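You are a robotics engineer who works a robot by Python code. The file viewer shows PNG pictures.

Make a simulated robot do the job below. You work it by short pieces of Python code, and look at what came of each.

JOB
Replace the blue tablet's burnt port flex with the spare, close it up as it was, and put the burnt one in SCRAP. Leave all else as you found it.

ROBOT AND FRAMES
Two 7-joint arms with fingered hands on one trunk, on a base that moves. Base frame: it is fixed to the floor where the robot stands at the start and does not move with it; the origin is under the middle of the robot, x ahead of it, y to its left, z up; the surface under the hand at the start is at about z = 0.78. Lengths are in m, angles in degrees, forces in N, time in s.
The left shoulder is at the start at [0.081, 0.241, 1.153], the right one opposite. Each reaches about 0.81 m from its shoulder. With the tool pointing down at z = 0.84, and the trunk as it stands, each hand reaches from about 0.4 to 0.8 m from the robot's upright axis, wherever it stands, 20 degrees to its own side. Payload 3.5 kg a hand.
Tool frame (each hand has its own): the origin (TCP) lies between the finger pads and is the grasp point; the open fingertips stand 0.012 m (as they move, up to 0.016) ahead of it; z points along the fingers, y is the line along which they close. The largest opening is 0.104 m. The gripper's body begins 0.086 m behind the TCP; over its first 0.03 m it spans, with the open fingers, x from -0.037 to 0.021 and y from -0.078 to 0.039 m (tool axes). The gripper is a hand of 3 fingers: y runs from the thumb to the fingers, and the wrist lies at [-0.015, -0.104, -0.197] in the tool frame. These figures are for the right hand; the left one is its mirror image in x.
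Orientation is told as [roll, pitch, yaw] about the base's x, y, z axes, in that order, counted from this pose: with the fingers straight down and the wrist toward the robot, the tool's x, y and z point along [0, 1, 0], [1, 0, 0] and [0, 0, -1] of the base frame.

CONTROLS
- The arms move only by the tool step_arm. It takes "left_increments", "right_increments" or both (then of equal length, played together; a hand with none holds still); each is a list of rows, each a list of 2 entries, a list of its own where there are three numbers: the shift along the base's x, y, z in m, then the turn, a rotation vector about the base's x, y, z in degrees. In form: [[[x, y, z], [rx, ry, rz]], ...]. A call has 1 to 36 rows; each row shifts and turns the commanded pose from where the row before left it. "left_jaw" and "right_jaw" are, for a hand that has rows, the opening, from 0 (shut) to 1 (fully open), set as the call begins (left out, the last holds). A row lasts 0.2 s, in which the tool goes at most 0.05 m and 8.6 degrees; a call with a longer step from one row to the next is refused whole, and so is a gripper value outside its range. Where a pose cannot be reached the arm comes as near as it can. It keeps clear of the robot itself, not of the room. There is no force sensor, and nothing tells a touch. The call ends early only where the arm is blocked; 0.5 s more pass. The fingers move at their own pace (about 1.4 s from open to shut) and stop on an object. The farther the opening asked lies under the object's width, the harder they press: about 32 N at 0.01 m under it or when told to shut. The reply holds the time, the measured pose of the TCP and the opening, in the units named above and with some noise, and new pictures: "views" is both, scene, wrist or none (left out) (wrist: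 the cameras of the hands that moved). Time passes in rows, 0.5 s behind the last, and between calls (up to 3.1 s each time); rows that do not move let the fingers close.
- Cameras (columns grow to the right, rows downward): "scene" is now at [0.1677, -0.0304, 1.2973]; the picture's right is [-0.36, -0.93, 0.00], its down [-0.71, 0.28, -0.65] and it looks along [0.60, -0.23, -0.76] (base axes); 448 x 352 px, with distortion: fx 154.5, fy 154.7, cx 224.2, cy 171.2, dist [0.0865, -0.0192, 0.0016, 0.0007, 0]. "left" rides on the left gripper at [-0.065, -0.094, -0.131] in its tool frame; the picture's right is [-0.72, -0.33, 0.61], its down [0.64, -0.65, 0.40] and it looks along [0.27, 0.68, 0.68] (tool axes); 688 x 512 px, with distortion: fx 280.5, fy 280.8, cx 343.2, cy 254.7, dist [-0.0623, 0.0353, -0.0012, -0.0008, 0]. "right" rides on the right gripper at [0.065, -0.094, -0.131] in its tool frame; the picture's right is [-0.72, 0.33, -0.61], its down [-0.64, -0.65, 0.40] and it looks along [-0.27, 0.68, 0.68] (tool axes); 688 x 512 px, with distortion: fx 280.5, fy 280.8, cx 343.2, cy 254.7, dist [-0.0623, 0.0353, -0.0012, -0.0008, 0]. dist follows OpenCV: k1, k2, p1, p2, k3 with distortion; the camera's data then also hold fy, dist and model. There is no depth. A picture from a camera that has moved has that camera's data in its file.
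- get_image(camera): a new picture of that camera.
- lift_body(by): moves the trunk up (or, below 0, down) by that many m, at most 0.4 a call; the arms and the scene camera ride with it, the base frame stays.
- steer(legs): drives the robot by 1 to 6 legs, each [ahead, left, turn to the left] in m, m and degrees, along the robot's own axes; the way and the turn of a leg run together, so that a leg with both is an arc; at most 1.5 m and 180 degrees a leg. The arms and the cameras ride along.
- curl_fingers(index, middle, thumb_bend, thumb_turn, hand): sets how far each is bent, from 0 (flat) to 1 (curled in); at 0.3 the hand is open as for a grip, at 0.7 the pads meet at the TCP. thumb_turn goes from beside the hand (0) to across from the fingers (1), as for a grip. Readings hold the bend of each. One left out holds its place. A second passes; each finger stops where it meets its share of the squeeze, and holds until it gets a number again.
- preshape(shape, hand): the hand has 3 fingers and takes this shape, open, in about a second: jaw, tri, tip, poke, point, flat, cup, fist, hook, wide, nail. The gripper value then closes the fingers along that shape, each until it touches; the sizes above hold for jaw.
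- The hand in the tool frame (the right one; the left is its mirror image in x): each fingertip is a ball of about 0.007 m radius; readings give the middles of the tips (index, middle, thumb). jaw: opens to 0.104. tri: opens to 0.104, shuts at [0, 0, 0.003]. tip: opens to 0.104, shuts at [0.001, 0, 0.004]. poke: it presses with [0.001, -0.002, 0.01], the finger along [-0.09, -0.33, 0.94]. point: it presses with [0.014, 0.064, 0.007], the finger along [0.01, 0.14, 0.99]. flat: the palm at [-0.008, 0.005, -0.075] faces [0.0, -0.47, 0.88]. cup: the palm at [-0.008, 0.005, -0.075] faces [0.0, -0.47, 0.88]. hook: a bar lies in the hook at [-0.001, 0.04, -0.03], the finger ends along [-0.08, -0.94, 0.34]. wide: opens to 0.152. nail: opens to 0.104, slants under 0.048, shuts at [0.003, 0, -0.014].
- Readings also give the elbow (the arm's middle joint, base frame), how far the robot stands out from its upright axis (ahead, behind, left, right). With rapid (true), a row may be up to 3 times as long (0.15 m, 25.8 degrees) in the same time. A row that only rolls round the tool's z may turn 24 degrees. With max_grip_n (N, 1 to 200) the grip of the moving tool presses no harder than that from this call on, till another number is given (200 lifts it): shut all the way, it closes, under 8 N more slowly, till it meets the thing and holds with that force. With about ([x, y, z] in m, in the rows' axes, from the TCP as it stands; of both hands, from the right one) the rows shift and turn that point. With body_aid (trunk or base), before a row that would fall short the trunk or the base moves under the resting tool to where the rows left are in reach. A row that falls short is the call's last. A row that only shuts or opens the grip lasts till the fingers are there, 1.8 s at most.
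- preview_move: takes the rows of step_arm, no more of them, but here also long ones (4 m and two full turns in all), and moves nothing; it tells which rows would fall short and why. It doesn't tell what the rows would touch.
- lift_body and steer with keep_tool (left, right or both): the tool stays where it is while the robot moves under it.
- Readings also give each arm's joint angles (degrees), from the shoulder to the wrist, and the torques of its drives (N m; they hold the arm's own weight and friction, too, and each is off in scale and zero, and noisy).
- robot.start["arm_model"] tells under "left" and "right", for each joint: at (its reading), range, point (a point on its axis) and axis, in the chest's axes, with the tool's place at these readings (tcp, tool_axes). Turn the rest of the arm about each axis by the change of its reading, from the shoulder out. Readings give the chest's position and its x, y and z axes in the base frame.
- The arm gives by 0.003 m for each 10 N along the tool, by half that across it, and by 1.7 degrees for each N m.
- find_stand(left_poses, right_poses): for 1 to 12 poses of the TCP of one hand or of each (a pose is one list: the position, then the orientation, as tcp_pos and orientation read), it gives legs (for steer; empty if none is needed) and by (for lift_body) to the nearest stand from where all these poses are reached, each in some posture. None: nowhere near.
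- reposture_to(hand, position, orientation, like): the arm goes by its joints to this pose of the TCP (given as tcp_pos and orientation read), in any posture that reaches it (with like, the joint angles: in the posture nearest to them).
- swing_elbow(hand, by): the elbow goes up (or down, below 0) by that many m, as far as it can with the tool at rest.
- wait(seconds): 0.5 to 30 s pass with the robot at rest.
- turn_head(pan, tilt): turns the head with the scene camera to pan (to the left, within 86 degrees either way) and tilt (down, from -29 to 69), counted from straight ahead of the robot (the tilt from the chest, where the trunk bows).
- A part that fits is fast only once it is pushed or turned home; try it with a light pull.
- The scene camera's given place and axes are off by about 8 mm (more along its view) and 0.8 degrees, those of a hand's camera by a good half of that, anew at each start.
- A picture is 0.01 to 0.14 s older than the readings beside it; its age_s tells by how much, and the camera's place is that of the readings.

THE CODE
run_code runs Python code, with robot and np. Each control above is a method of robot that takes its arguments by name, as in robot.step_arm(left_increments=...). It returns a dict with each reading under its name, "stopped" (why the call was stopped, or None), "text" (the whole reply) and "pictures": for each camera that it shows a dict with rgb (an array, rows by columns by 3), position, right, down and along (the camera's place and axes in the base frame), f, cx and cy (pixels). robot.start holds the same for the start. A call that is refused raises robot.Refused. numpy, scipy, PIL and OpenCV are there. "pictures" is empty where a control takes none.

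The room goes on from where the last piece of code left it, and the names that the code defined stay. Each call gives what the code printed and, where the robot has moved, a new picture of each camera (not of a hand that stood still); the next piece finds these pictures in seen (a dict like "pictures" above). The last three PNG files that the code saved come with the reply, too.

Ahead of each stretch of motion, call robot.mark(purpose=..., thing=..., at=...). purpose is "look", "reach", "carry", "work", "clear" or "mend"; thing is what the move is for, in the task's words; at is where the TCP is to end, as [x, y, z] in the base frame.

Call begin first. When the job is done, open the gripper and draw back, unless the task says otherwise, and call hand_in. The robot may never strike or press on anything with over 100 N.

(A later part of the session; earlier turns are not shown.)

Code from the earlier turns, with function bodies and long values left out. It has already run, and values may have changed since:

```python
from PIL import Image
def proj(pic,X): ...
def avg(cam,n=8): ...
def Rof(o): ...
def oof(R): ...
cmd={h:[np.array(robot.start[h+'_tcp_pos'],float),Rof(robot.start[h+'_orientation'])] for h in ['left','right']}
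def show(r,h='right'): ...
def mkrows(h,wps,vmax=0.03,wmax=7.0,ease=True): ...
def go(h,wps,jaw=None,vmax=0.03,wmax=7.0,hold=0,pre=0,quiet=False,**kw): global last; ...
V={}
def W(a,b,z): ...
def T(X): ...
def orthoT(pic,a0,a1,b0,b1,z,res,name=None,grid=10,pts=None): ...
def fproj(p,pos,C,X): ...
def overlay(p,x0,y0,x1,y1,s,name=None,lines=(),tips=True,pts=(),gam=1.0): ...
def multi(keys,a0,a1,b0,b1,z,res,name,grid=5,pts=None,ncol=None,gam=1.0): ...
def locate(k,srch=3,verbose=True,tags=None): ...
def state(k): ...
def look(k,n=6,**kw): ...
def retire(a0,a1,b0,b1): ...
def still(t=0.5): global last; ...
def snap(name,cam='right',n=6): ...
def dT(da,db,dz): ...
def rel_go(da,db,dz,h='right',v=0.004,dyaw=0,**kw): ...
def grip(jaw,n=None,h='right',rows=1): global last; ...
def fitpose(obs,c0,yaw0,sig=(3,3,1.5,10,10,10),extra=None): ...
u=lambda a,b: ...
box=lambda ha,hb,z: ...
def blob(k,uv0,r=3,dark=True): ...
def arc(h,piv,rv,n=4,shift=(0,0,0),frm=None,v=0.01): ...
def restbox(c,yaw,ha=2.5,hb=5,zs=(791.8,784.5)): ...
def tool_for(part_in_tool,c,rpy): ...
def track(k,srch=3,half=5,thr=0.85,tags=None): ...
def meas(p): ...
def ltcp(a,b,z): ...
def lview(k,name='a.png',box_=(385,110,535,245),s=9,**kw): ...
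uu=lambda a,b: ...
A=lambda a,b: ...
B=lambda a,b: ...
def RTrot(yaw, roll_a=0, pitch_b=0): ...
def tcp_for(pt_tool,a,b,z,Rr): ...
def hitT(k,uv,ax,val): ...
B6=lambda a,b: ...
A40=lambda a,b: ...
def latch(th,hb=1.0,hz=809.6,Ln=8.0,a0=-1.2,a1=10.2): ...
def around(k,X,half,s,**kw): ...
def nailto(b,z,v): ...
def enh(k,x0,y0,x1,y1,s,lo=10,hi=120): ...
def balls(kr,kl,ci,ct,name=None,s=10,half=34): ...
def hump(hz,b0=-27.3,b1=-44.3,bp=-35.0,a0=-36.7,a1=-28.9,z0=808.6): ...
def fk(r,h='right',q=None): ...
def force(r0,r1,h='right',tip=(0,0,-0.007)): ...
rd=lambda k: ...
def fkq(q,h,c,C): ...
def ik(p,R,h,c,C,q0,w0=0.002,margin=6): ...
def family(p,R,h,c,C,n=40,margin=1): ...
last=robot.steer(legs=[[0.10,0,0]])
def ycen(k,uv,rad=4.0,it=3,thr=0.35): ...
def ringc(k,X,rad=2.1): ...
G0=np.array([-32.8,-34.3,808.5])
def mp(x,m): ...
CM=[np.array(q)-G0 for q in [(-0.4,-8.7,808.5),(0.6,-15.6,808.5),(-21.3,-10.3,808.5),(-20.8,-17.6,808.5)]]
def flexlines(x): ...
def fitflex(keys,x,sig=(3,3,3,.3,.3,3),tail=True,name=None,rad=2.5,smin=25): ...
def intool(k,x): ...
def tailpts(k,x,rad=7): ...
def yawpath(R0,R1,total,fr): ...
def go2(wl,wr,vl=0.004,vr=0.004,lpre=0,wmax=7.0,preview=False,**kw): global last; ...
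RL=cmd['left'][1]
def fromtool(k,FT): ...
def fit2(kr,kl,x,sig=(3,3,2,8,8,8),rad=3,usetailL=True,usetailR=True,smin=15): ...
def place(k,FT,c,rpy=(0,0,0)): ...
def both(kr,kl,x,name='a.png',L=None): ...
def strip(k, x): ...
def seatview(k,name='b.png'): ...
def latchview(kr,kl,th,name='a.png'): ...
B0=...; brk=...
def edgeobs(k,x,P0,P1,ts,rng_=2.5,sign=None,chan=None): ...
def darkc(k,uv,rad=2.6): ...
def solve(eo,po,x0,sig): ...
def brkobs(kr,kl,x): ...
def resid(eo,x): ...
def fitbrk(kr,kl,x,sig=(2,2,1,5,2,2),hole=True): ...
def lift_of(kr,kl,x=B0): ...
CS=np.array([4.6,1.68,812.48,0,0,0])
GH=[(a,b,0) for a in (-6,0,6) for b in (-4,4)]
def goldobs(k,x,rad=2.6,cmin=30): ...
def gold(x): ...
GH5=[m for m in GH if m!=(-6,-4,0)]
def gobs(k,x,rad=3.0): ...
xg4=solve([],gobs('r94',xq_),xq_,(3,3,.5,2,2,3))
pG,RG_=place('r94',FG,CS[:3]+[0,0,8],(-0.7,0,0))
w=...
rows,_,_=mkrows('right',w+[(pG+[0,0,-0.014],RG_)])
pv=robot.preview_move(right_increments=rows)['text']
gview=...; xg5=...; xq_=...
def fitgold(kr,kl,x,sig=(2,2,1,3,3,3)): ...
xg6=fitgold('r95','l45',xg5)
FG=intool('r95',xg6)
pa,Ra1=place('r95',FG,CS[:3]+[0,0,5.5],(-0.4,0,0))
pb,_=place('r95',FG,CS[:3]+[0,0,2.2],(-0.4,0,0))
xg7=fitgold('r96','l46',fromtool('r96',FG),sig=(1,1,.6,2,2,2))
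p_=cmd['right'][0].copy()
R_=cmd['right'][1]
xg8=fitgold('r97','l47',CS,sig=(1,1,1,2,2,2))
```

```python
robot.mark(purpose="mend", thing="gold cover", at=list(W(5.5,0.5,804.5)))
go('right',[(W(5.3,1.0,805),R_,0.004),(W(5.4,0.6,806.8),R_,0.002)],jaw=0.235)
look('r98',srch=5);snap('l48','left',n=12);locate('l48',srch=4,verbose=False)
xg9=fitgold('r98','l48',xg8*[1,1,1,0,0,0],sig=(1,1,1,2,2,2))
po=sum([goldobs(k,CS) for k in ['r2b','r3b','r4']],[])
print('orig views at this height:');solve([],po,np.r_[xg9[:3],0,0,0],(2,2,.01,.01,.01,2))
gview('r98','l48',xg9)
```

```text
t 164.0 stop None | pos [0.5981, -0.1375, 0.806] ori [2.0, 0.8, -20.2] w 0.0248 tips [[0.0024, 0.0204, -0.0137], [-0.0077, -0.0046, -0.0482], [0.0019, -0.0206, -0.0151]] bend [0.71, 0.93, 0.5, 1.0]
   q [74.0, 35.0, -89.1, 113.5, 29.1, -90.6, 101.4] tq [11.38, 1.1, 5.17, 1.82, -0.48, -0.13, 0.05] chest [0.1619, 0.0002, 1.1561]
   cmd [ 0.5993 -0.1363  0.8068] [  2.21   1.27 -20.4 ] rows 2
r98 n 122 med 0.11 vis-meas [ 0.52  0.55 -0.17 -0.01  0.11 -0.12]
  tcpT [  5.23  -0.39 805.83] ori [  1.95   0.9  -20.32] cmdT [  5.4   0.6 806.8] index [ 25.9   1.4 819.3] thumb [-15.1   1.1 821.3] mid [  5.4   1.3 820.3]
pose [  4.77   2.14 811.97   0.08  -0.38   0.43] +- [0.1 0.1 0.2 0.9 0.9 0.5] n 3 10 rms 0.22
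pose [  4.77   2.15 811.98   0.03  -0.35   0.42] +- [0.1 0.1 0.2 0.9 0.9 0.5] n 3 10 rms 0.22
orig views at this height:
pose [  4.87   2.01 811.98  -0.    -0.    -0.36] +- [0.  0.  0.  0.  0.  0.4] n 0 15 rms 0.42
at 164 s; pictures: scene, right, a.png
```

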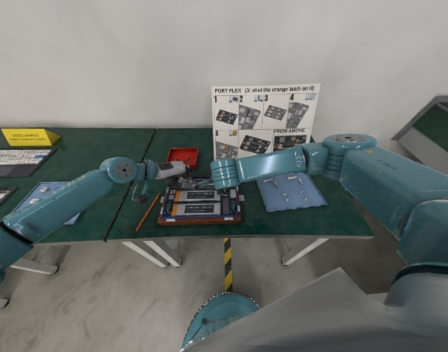

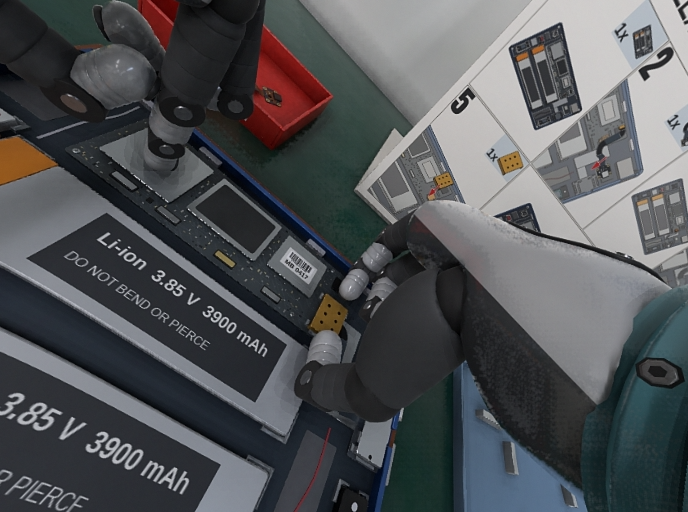

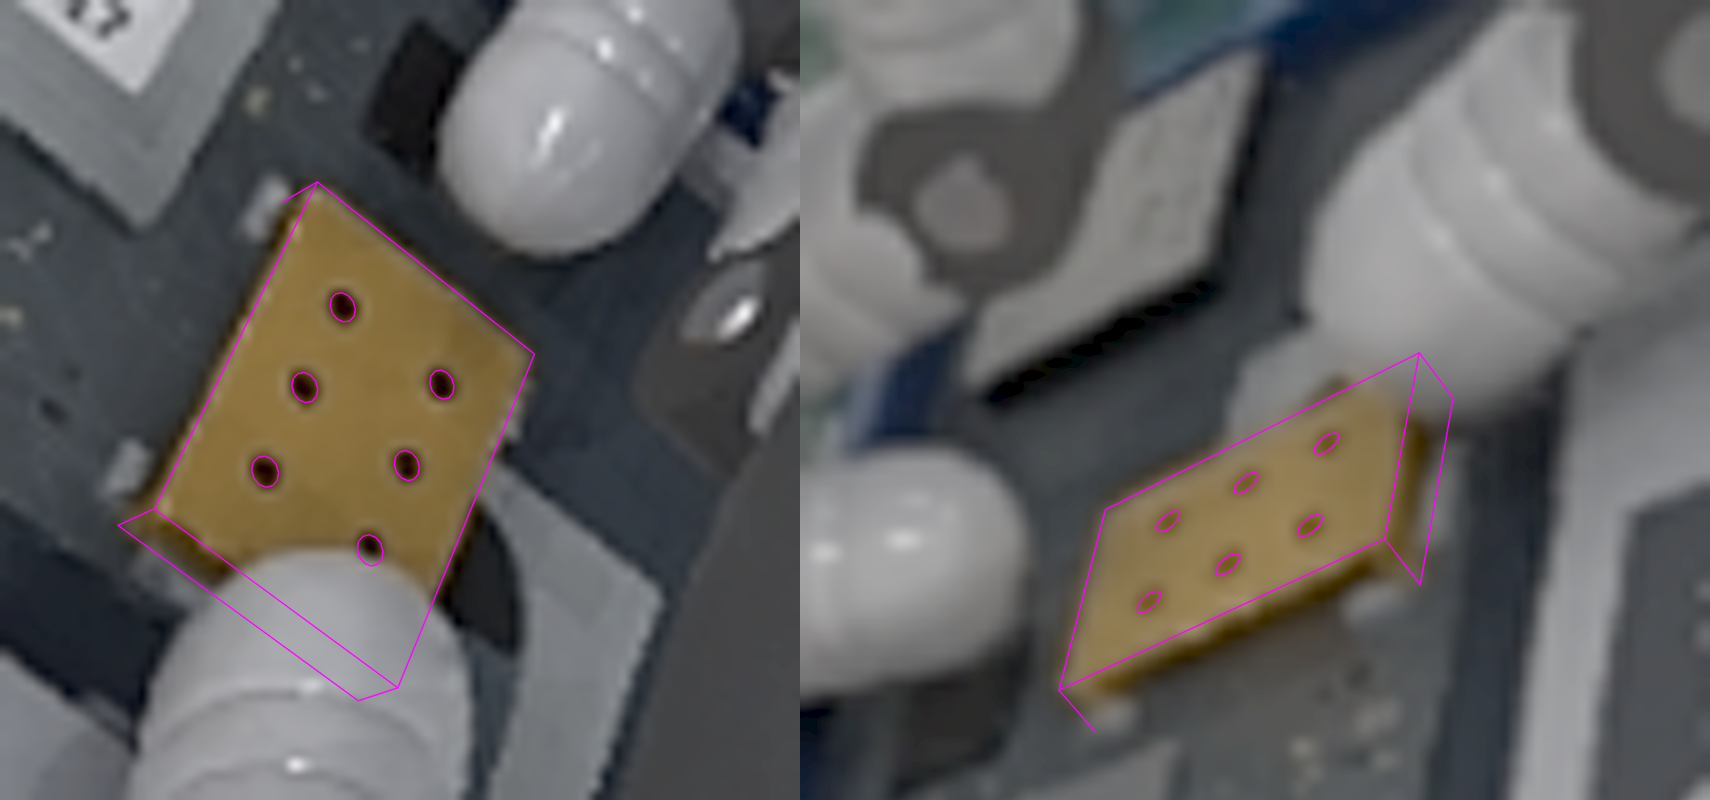

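```python
robot.mark(purpose="work", thing="gold cover", at=list(W(5.7,1.2,805.8)))
go('right',[(W(5.7,1.2,804.4),R_,0.0015)])
grip(0.0,5)
look('r99',srch=5)
xh1=solve([],gobs('r99',xg9),xg9,(.02,.02,1,.1,.1,1));print(force(rd('r96'),rd('r99')))
if 0.0165<last['right_gripper_width']<0.021:
    rel_go(0,0,1.4,v=0.0008)
    look('r100',srch=5);snap('l49','left',n=12);locate('l49',srch=4,verbose=False)
    xh2=solve([],gobs('r100',xg9),xg9,(.02,.02,1,.1,.1,1));print(force(rd('r96'),rd('r100')))
    gview('r100','l49',xg9)
```

```text
t 164.8 stop None | pos [0.5998, -0.1367, 0.806] ori [1.9, 1.1, -20.3] w 0.0251 tips [[0.0024, 0.0204, -0.0137], [-0.009, -0.0041, -0.0484], [0.0017, -0.0197, -0.0143]] bend [0.71, 0.93, 0.5, 1.0]
   q [74.6, 34.9, -90.2, 113.1, 29.3, -89.9, 102.0] tq [10.82, 0.92, 4.97, 1.88, -0.61, -0.18, 0.08] chest [0.1617, 0.0002, 1.1566]
   cmd [ 0.5998 -0.1358  0.8044] [  2.21   1.27 -20.4 ] rows 2
t 165.9 stop None | pos [0.5996, -0.1369, 0.806] ori [1.9, 1.1, -20.3] w 0.0189 tips [[0.0035, 0.0153, -0.0151], [-0.0077, -0.004, -0.0515], [0.0017, -0.0186, -0.0157]] bend [0.72, 0.96, 0.5, 1.0]
   q [74.6, 34.9, -90.2, 113.1, 29.3, -89.9, 102.0] tq [11.49, 1.62, 5.31, 1.82, -0.52, -0.01, 0.08] chest [0.1617, 0.0001, 1.1566]
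r99 n 120 med 0.1 vis-meas [-0.42 -0.62 -2.44 -0.03 -0.19  0.03]
  tcpT [  5.49  -0.49 803.56] ori [  1.94   0.92 -20.27] cmdT [  5.7   1.2 804.4] index [ 21.    2.4 818.5] thumb [-12.8   0.8 819.6] mid [  4.1   1.6 819.1]
pose [  4.77   2.15 812.02   0.02  -0.35   0.81] +- [0.  0.  0.1 0.1 0.1 0.5] n 0 5 rms 0.27
(array([ 0.9, -0.5, -1.5]), array([0.4 , 0.76, 0.08, 0.03, 0.05, 0.06, 0.01]))
t 166.5 stop None | pos [0.5994, -0.1367, 0.8062] ori [1.9, 1.0, -20.3] w 0.0186 tips [[0.0031, 0.0165, -0.0128], [-0.008, -0.004, -0.0556], [0.0017, -0.0186, -0.0157]] bend [0.72, 0.99, 0.5, 1.0]
   q [74.6, 34.8, -90.2, 113.1, 29.4, -90.0, 102.1] tq [12.27, 0.37, 5.97, 1.74, -0.61, 0.0, 0.05] chest [0.1617, 0.0001, 1.1566]
   cmd [ 0.5998 -0.1358  0.8058] [  2.21   1.27 -20.4 ] rows 2
r100 n 119 med 0.1 vis-meas [-0.37 -0.69 -2.45 -0.01 -0.05 -0.04]
  tcpT [  5.28  -0.44 803.75] ori [  1.91   0.95 -20.34] cmdT [  5.7   1.2 805.8] index [ 22.    2.1 816.4] thumb [-13.    0.8 819.8] mid [  4.5   1.5 818.1]
pose [  4.77   2.15 812.03   0.03  -0.35   0.77] +- [0.  0.  0.1 0.1 0.1 0.5] n 0 5 rms 0.25
(array([ 1.4, -0.7, -3.3]), array([ 0.55, -0.2 ,  0.23, -0.43,  0.06,  0.02, -0.04]))
at 167 s; pictures: scene, right, a.png
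```

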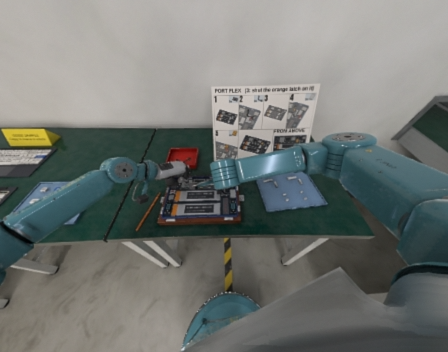

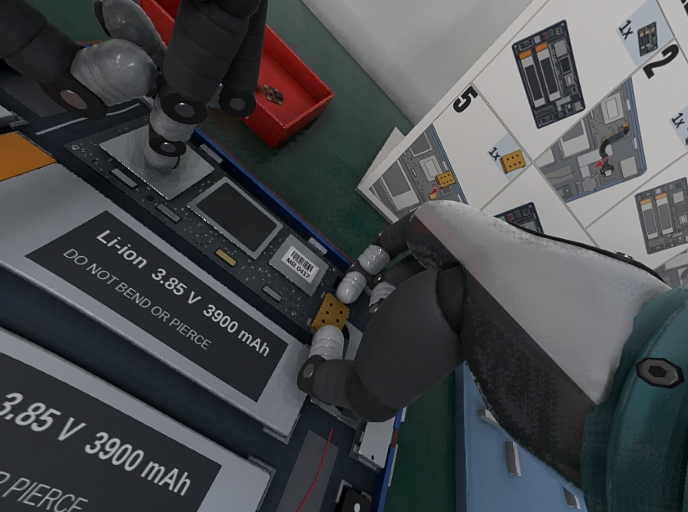

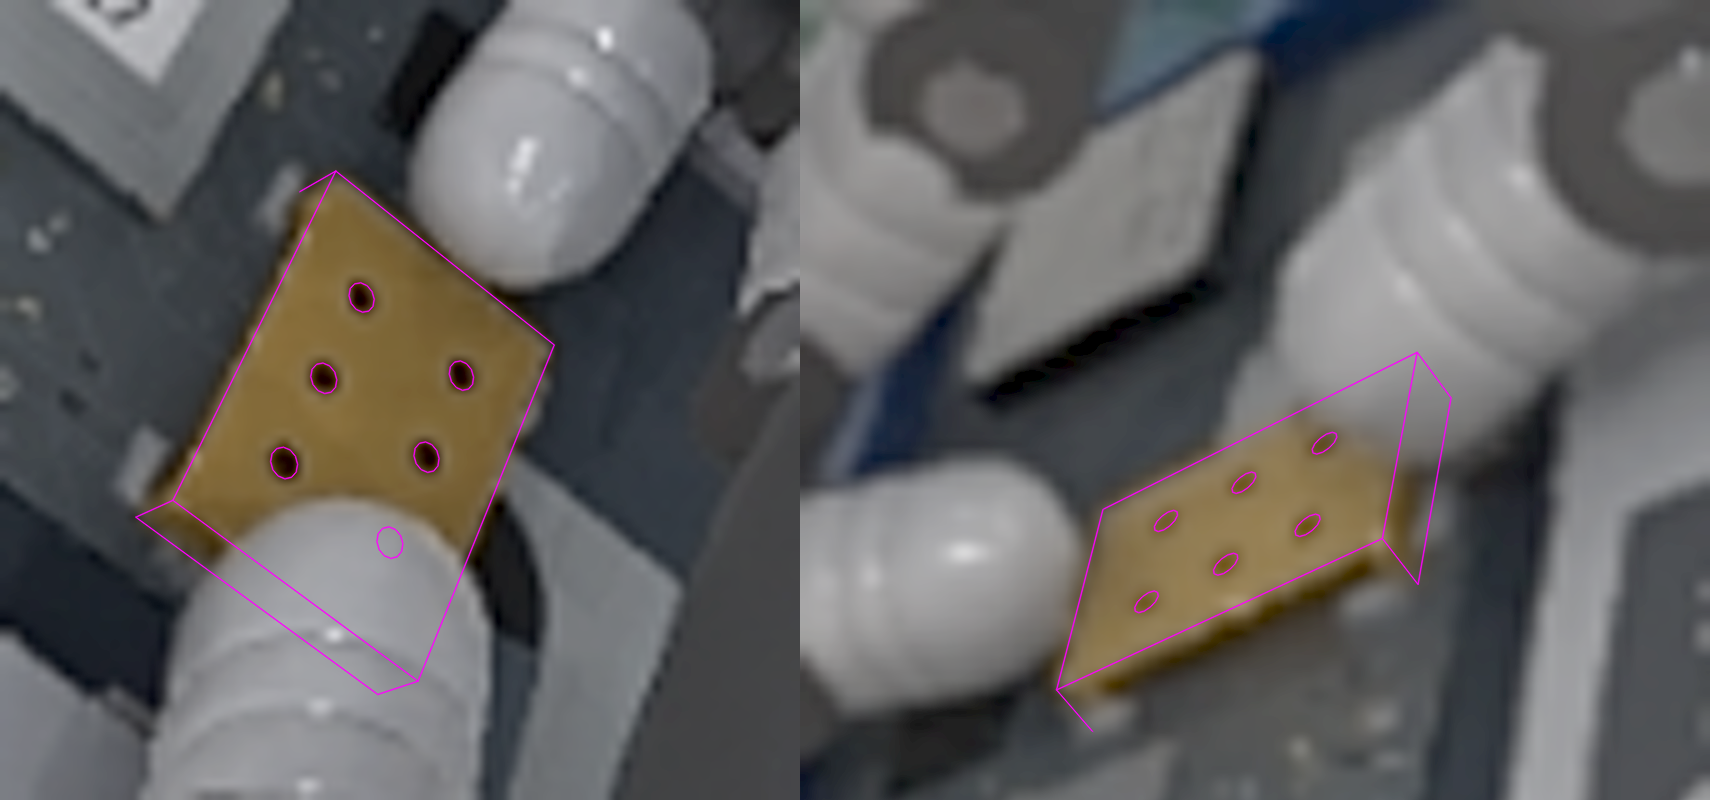

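```python
robot.mark(purpose="clear", thing="gold cover", at=list(W(0,-25,850)))
rel_go(0,0,-1.2,v=0.002)
grip(0.24)
go2([(cmd['left'][0]+[0,0,0.008],RL,0.004),(cmd['left'][0]+[-0.008,0.008,0.04],RL,0.013)],
    [(cmd['right'][0]+[0,0,0.008],R_,0.004),(W(-8,-45,850),Rof([0,0,-20]),0.02)])
look('r101',srch=6);snap('l50','left',n=12);locate('l50',srch=6)
xz=solve([],goldobs('r101',xg9),xg9,(1,1,.01,.1,.1,1))
around('r101',W(-15,-25,810),70,7,gam=0.65,lines=gold(xg9)+brk(B0)+[mp(np.r_[G0,0,0,0],[CM[0],CM[1],CM[3],CM[2],CM[0]])],name='a.png')
around('l50',W(-15,-25,810),55,9,gam=0.55,lines=gold(xg9)+brk(B0)+[mp(np.r_[G0,0,0,0],[CM[0],CM[1],CM[3],CM[2],CM[0]])],name='b.png')
```

```text
t 166.9 stop None | pos [0.5989, -0.1357, 0.8042] ori [2.0, 1.0, -20.2] w 0.0186 tips [[0.0031, 0.0165, -0.0128], [-0.008, -0.004, -0.0556], [0.0017, -0.0186, -0.0157]] bend [0.72, 0.99, 0.5, 1.0]
   q [74.6, 34.8, -90.2, 113.0, 29.3, -89.9, 102.0] tq [11.72, 1.95, 5.82, 0.91, -1.09, 0.12, 0.09] chest [0.1617, 0.0001, 1.1566]
   cmd [ 0.5998 -0.1358  0.8046] [  2.21   1.27 -20.4 ] rows 1
t 168.2 stop None | pos [0.6012, -0.1377, 0.805] ori [2.0, 0.9, -20.2] w 0.0253 tips [[0.0017, 0.02, -0.0129], [-0.0078, -0.0038, -0.0487], [0.0024, -0.0202, -0.0153]] bend [0.71, 0.94, 0.5, 1.0]
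   q [74.6, 34.8, -90.2, 112.9, 29.4, -89.8, 101.9] tq [10.88, 1.55, 5.15, 1.75, -0.53, -0.13, 0.06] chest [0.1617, 0.0002, 1.1566]
t 169.9 stop None | pos [0.6425, -0.0154, 0.8598] ori [0.2, -15.0, -75.0] w 0.0001 tips [[-0.0035, -0.0006, 0.0027], [0.0084, -0.0039, -0.0471], [-0.0057, -0.0033, -0.0407]] bend [0.71, 0.93, 1.0, 1.0]
   q [74.1, 26.6, -75.9, 85.0, 89.9, -41.8, -29.8] tq [12.45, 0.03, 6.16, 1.05, 0.42, 0.54, 0.0] chest [0.1617, 0.0001, 1.1566]
t 169.9 stop None | pos [0.5696, -0.1757, 0.8495] ori [-0.1, -0.2, -19.7] w 0.0253 tips [[0.0017, 0.02, -0.0129], [-0.0069, -0.0039, -0.0466], [0.002, -0.0203, -0.0149]] bend [0.71, 0.93, 0.5, 1.0]
   q [77.4, 43.2, -87.7, 125.9, 32.6, -96.6, 100.4] tq [10.72, 1.3, 5.12, 1.22, -0.47, -0.22, 0.03] chest [0.1617, 0.0001, 1.1566]
r101 n 134 med 0.09 vis-meas [ 0.4  -0.39 -0.07 -0.04  0.01 -0.09]
  tcpT [ -8.6  -46.98 849.43] ori [ -0.15  -0.2  -19.79] cmdT [ -8. -45. 850.] index [ 11.3 -45.2 862.4] thumb [-29.  -45.  864.3] mid [ -8.8 -45.1 863.3]
l50 n 155 med 0.09 vis-meas [ 0.4   0.53  0.44  0.06  0.05 -0.2 ]
  tcpT [  5.07 129.5  860.24] ori [  0.17 -14.93 -75.19] cmdT [  4.75 129.78 859.5 ] index [  2.3 127.4 857.5] thumb [ -7.5 137.4 898.7] mid [ -2.6 132.4 878.1]
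pose [  4.77   2.21 811.98   0.03  -0.35   0.51] +- [0.1 0.1 0.  0.1 0.1 0.5] n 0 6 rms 0.28
at 170 s; pictures: scene, right, left, a.png, b.png
```

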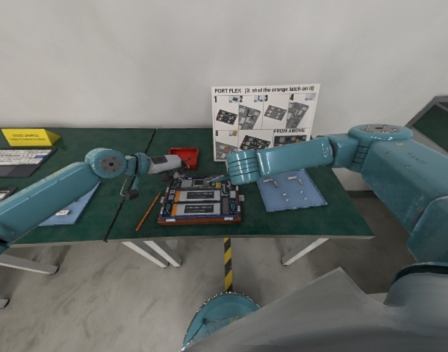

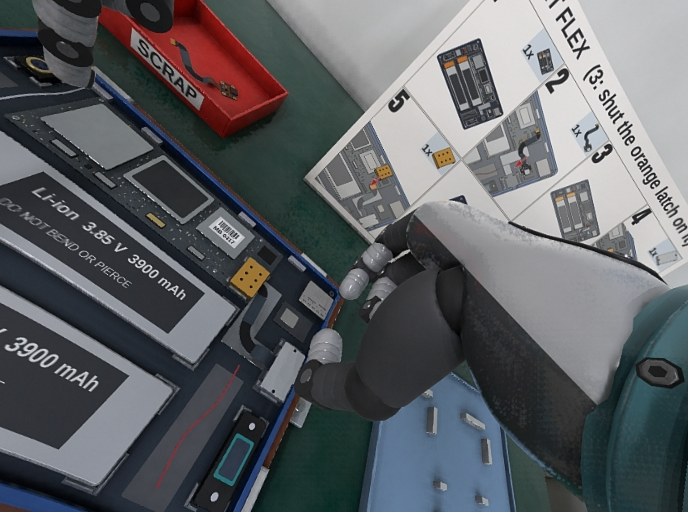

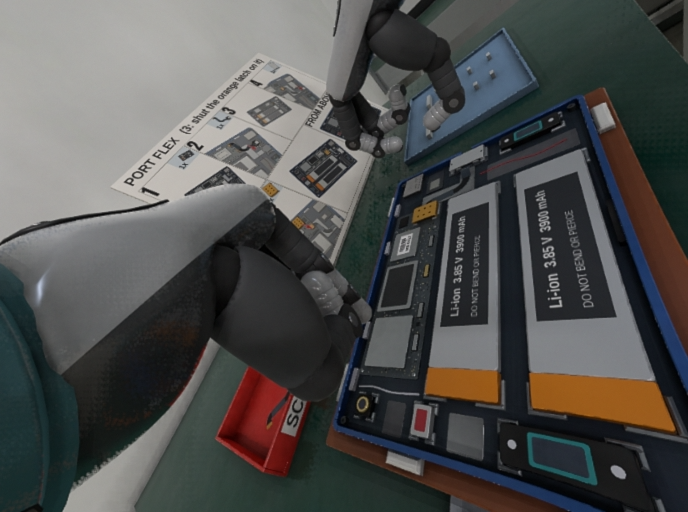

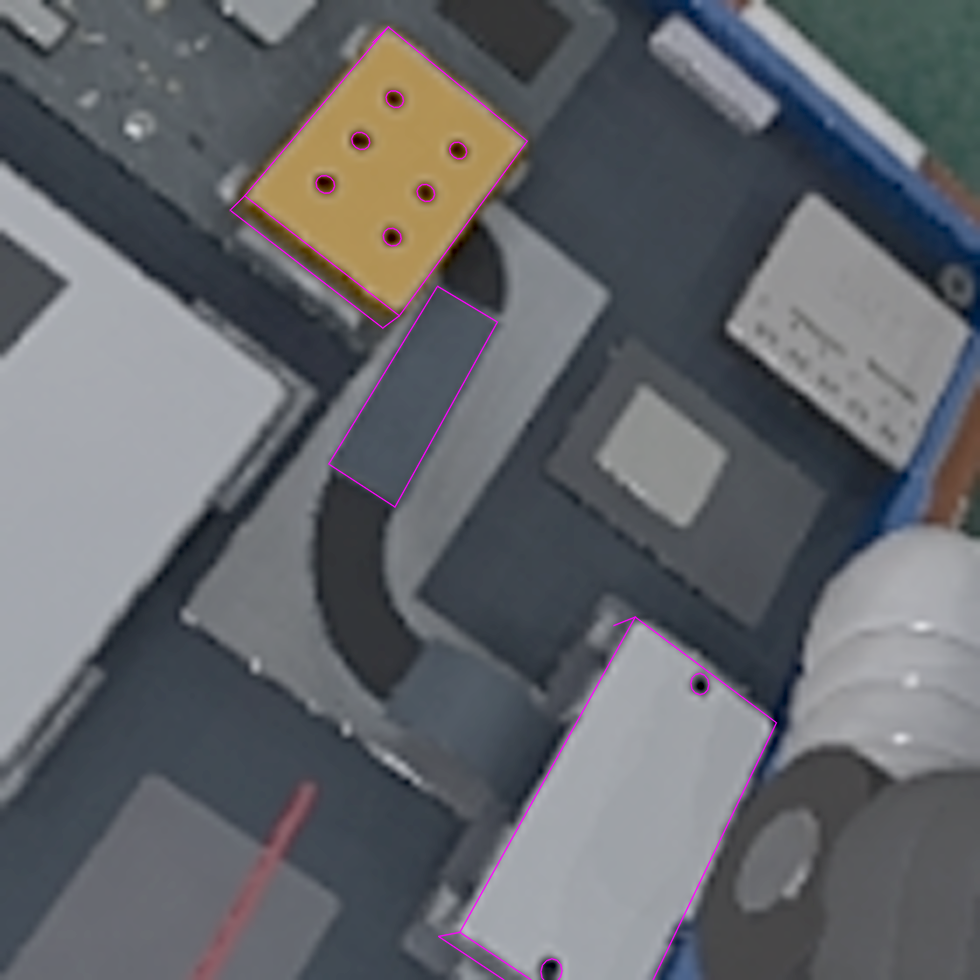

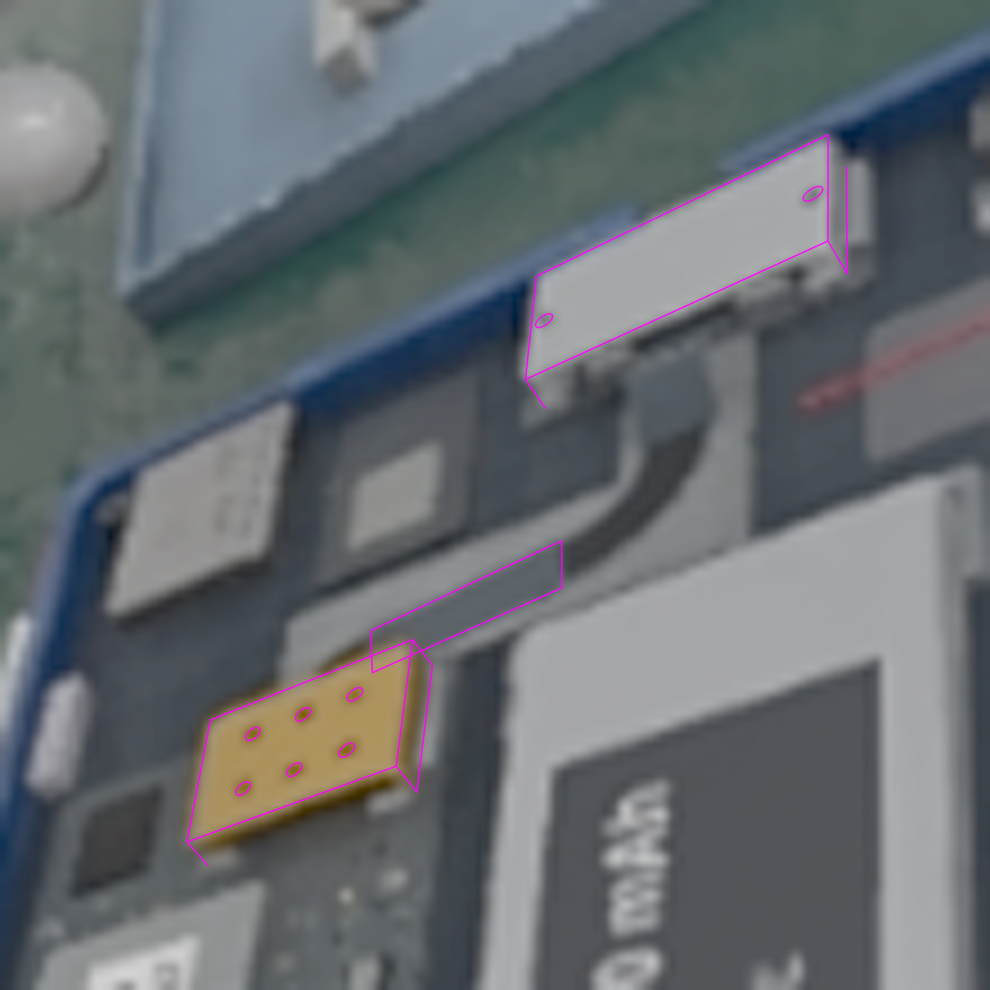

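```python
wl=[(np.array([0.57,0.16,0.95]),RL,0.04)];wr=[(np.array([0.55,-0.30,0.94]),Rof([0,-5,-15]),0.032)]
t1=go2(wl,wr,preview=True);print(t1)
if t1[0].startswith('every row'):
    robot.mark(purpose="clear", thing="blue tablet", at=[0.55,-0.30,0.94])
    go2(wl,wr,left_jaw=1.0,right_jaw=1.0)
    s1=avg('scene',8);V['s10']=s1;s0=robot.start['pictures']['scene']
    Image.fromarray(np.vstack([orthoT(s,-200,260,-450,420,785,0.6,grid=100) for s in (s0,s1)])).save('a.png')
```

```text
('every row is in reach\nleft fingertips at the last pose, as now bent (base frame): [[0.567, 0.158, 0.948], [0.575, 0.178, 0.995], [0.561, 0.171, 0.989]]\nright fingertips at the last pose, as now bent (base frame): [[0.568, -0.304, 0.954], [0.54, -0.307, 0.986], [0.53, -0.294, 0.953]]', 6)
t 171.6 stop None | pos [0.5716, 0.16, 0.9492] ori [0.2, -14.9, -74.9] w 0.0001 tips [[-0.0035, -0.0006, 0.0027], [0.0084, -0.0039, -0.0471], [-0.0057, -0.0033, -0.0407]] bend [0.71, 0.93, 1.0, 1.0]
   q [73.6, 62.0, -64.8, 112.2, 107.6, -51.1, -36.8] tq [9.86, 2.54, 6.02, -0.15, 0.49, 0.45, 0.02] chest [0.1625, -0.0005, 1.1547]
t 171.6 stop None | pos [0.5479, -0.3014, 0.9389] ori [-0.3, -5.0, -14.8] w 0.0957 tips [[0.0004, 0.0574, 0.0016], [-0.0069, -0.0039, -0.0466], [0.0004, -0.0595, 0.0025]] bend [0.32, 0.93, 0.33, 0.97]
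   q [85.1, 75.1, -80.2, 140.5, 42.6, -83.5, 82.3] tq [6.86, 2.2, 4.89, 0.09, -0.61, -0.02, 0.12] chest [0.1625, -0.0005, 1.1547]
at 172 s; pictures: scene, right, left, a.png
```

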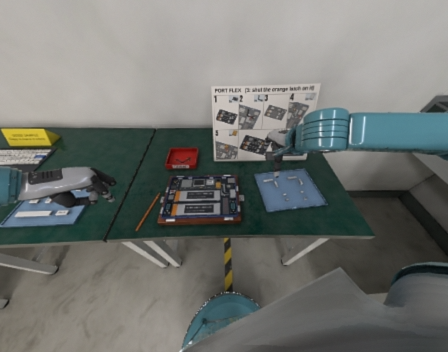

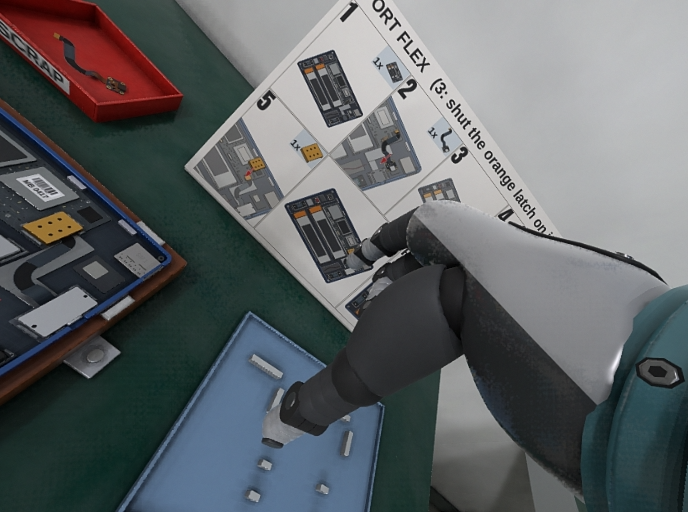

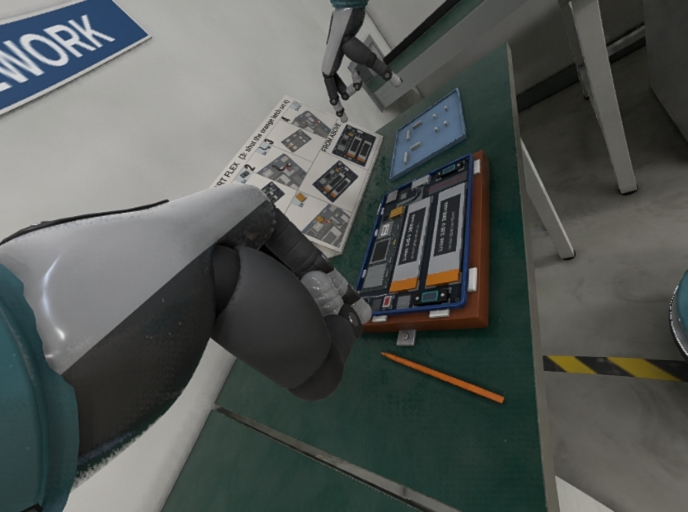

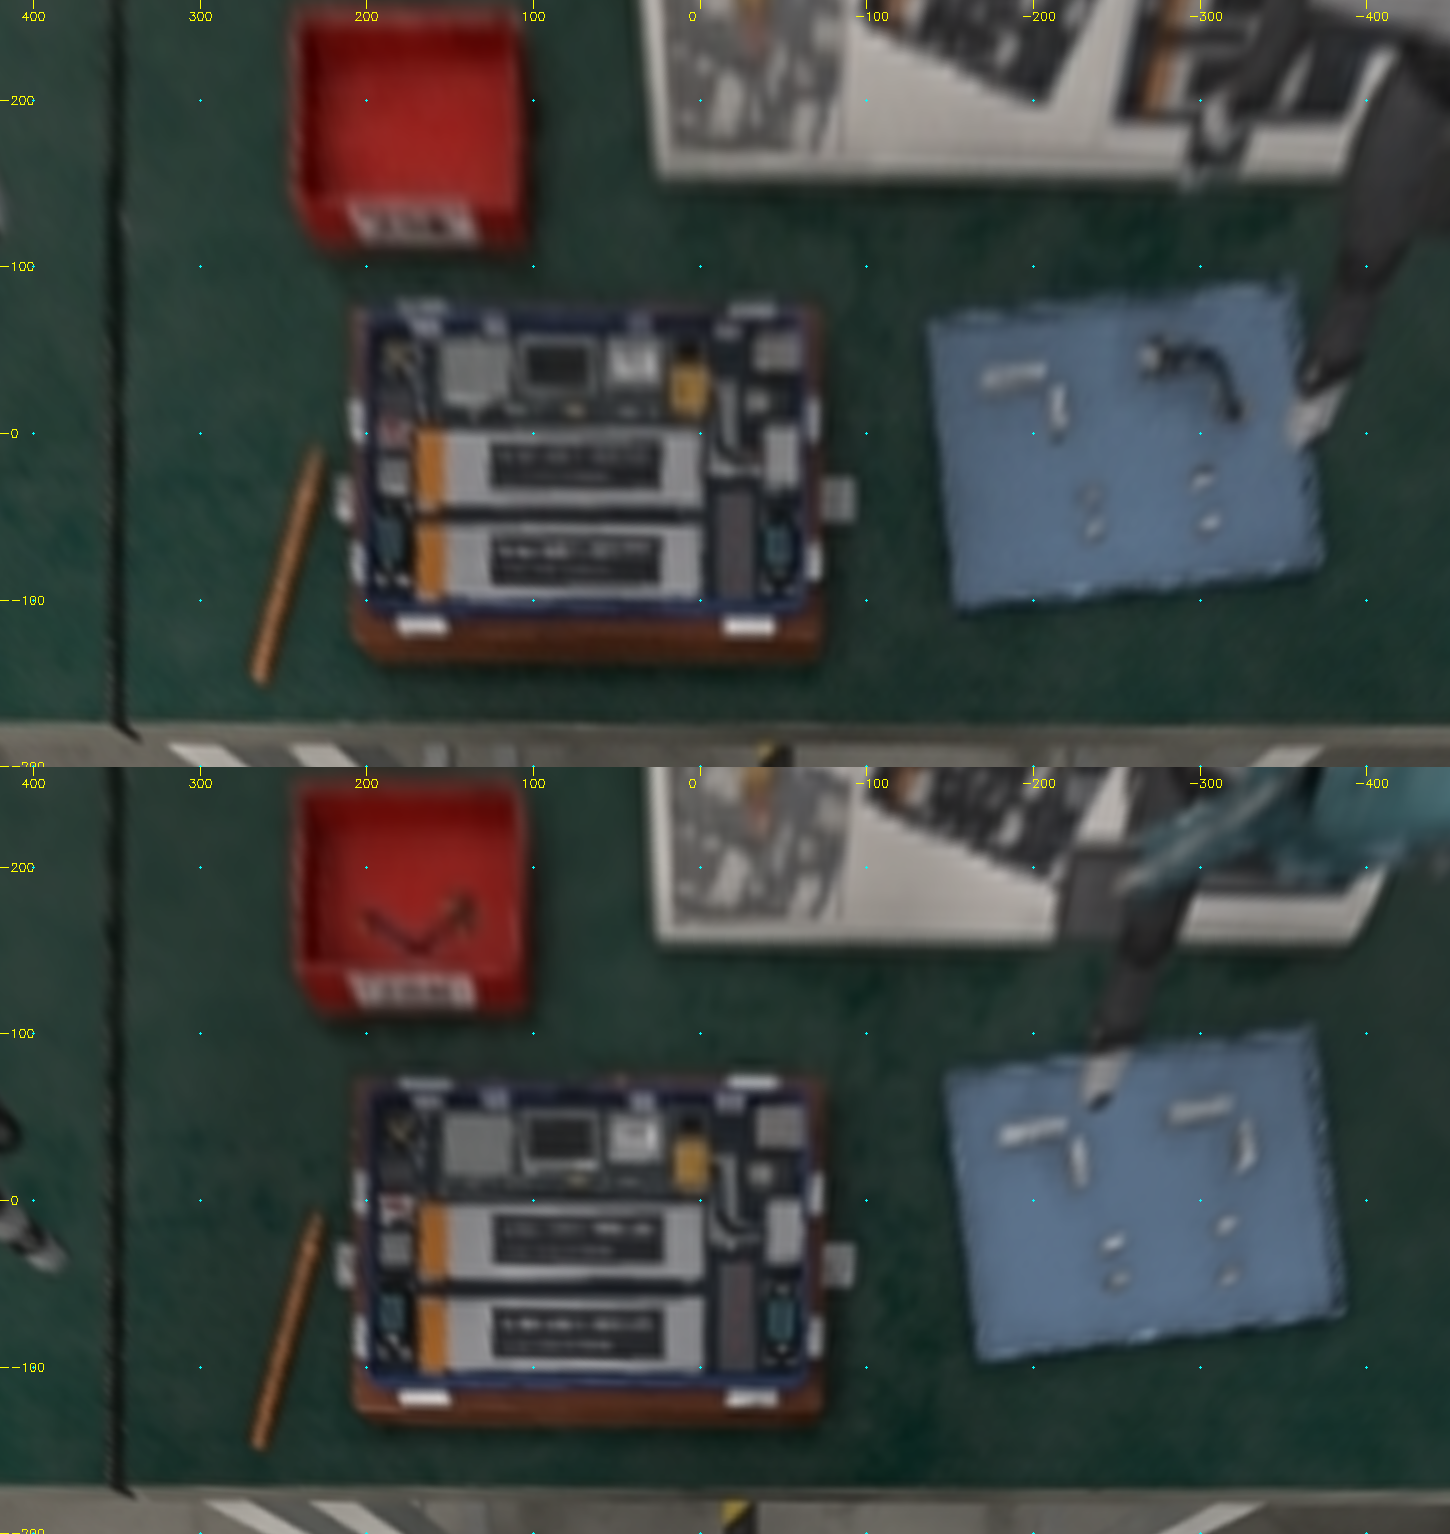

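```python
robot.mark(purpose="clear", thing="blue tablet", at=[0.57,0.16,0.95])
last=robot.preshape(shape='jaw',hand='left');show(last,'left');show(last)
```

```text
t 172.7 stop None | pos [0.5719, 0.1598, 0.9491] ori [0.1, -14.8, -74.9] w 0.0923 tips [[-0.0049, 0.0577, 0.003], [0.0129, 0.0539, 0.0048], [0.0, -0.0565, 0.0018]] bend [0.32, 0.34, 0.35, 0.98]
   q [73.8, 61.8, -64.9, 112.1, 107.6, -51.2, -36.7] tq [9.11, 2.78, 6.03, 0.28, 0.51, 0.57, 0.06] chest [0.1624, -0.0004, 1.1548]
t 172.7 stop None | pos [0.5477, -0.301, 0.9393] ori [-0.3, -5.0, -14.9] w 0.0957 tips [[0.0004, 0.0574, 0.0016], [-0.0069, -0.0039, -0.0466], [0.0004, -0.0595, 0.0025]] bend [0.32, 0.93, 0.3, 0.97]
   q [85.1, 75.0, -80.1, 140.6, 42.6, -83.7, 82.4] tq [6.96, 2.57, 4.85, 0.31, -0.59, 0.06, 0.08] chest [0.1624, -0.0004, 1.1548]
at 173 s; pictures: scene, left
```

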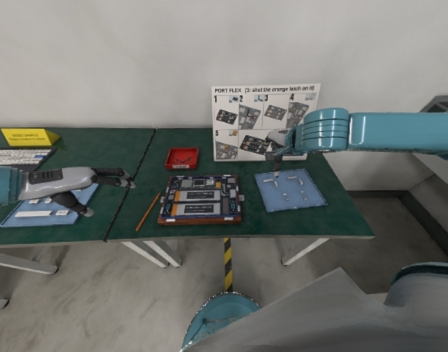

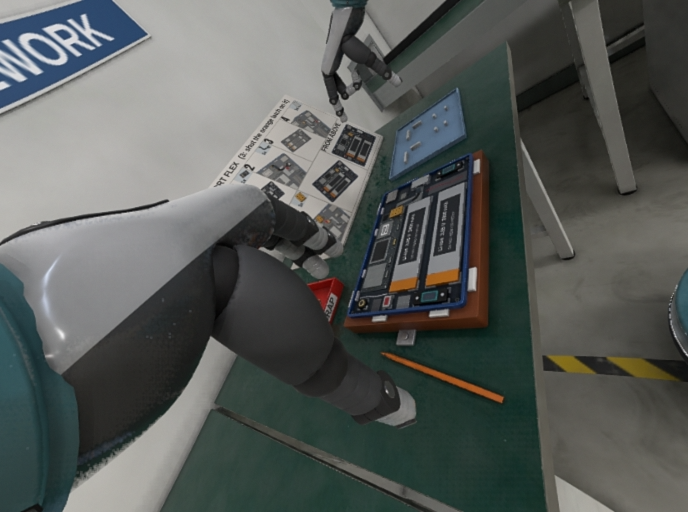

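Request:
hand_in()

```text
Handed in.
```

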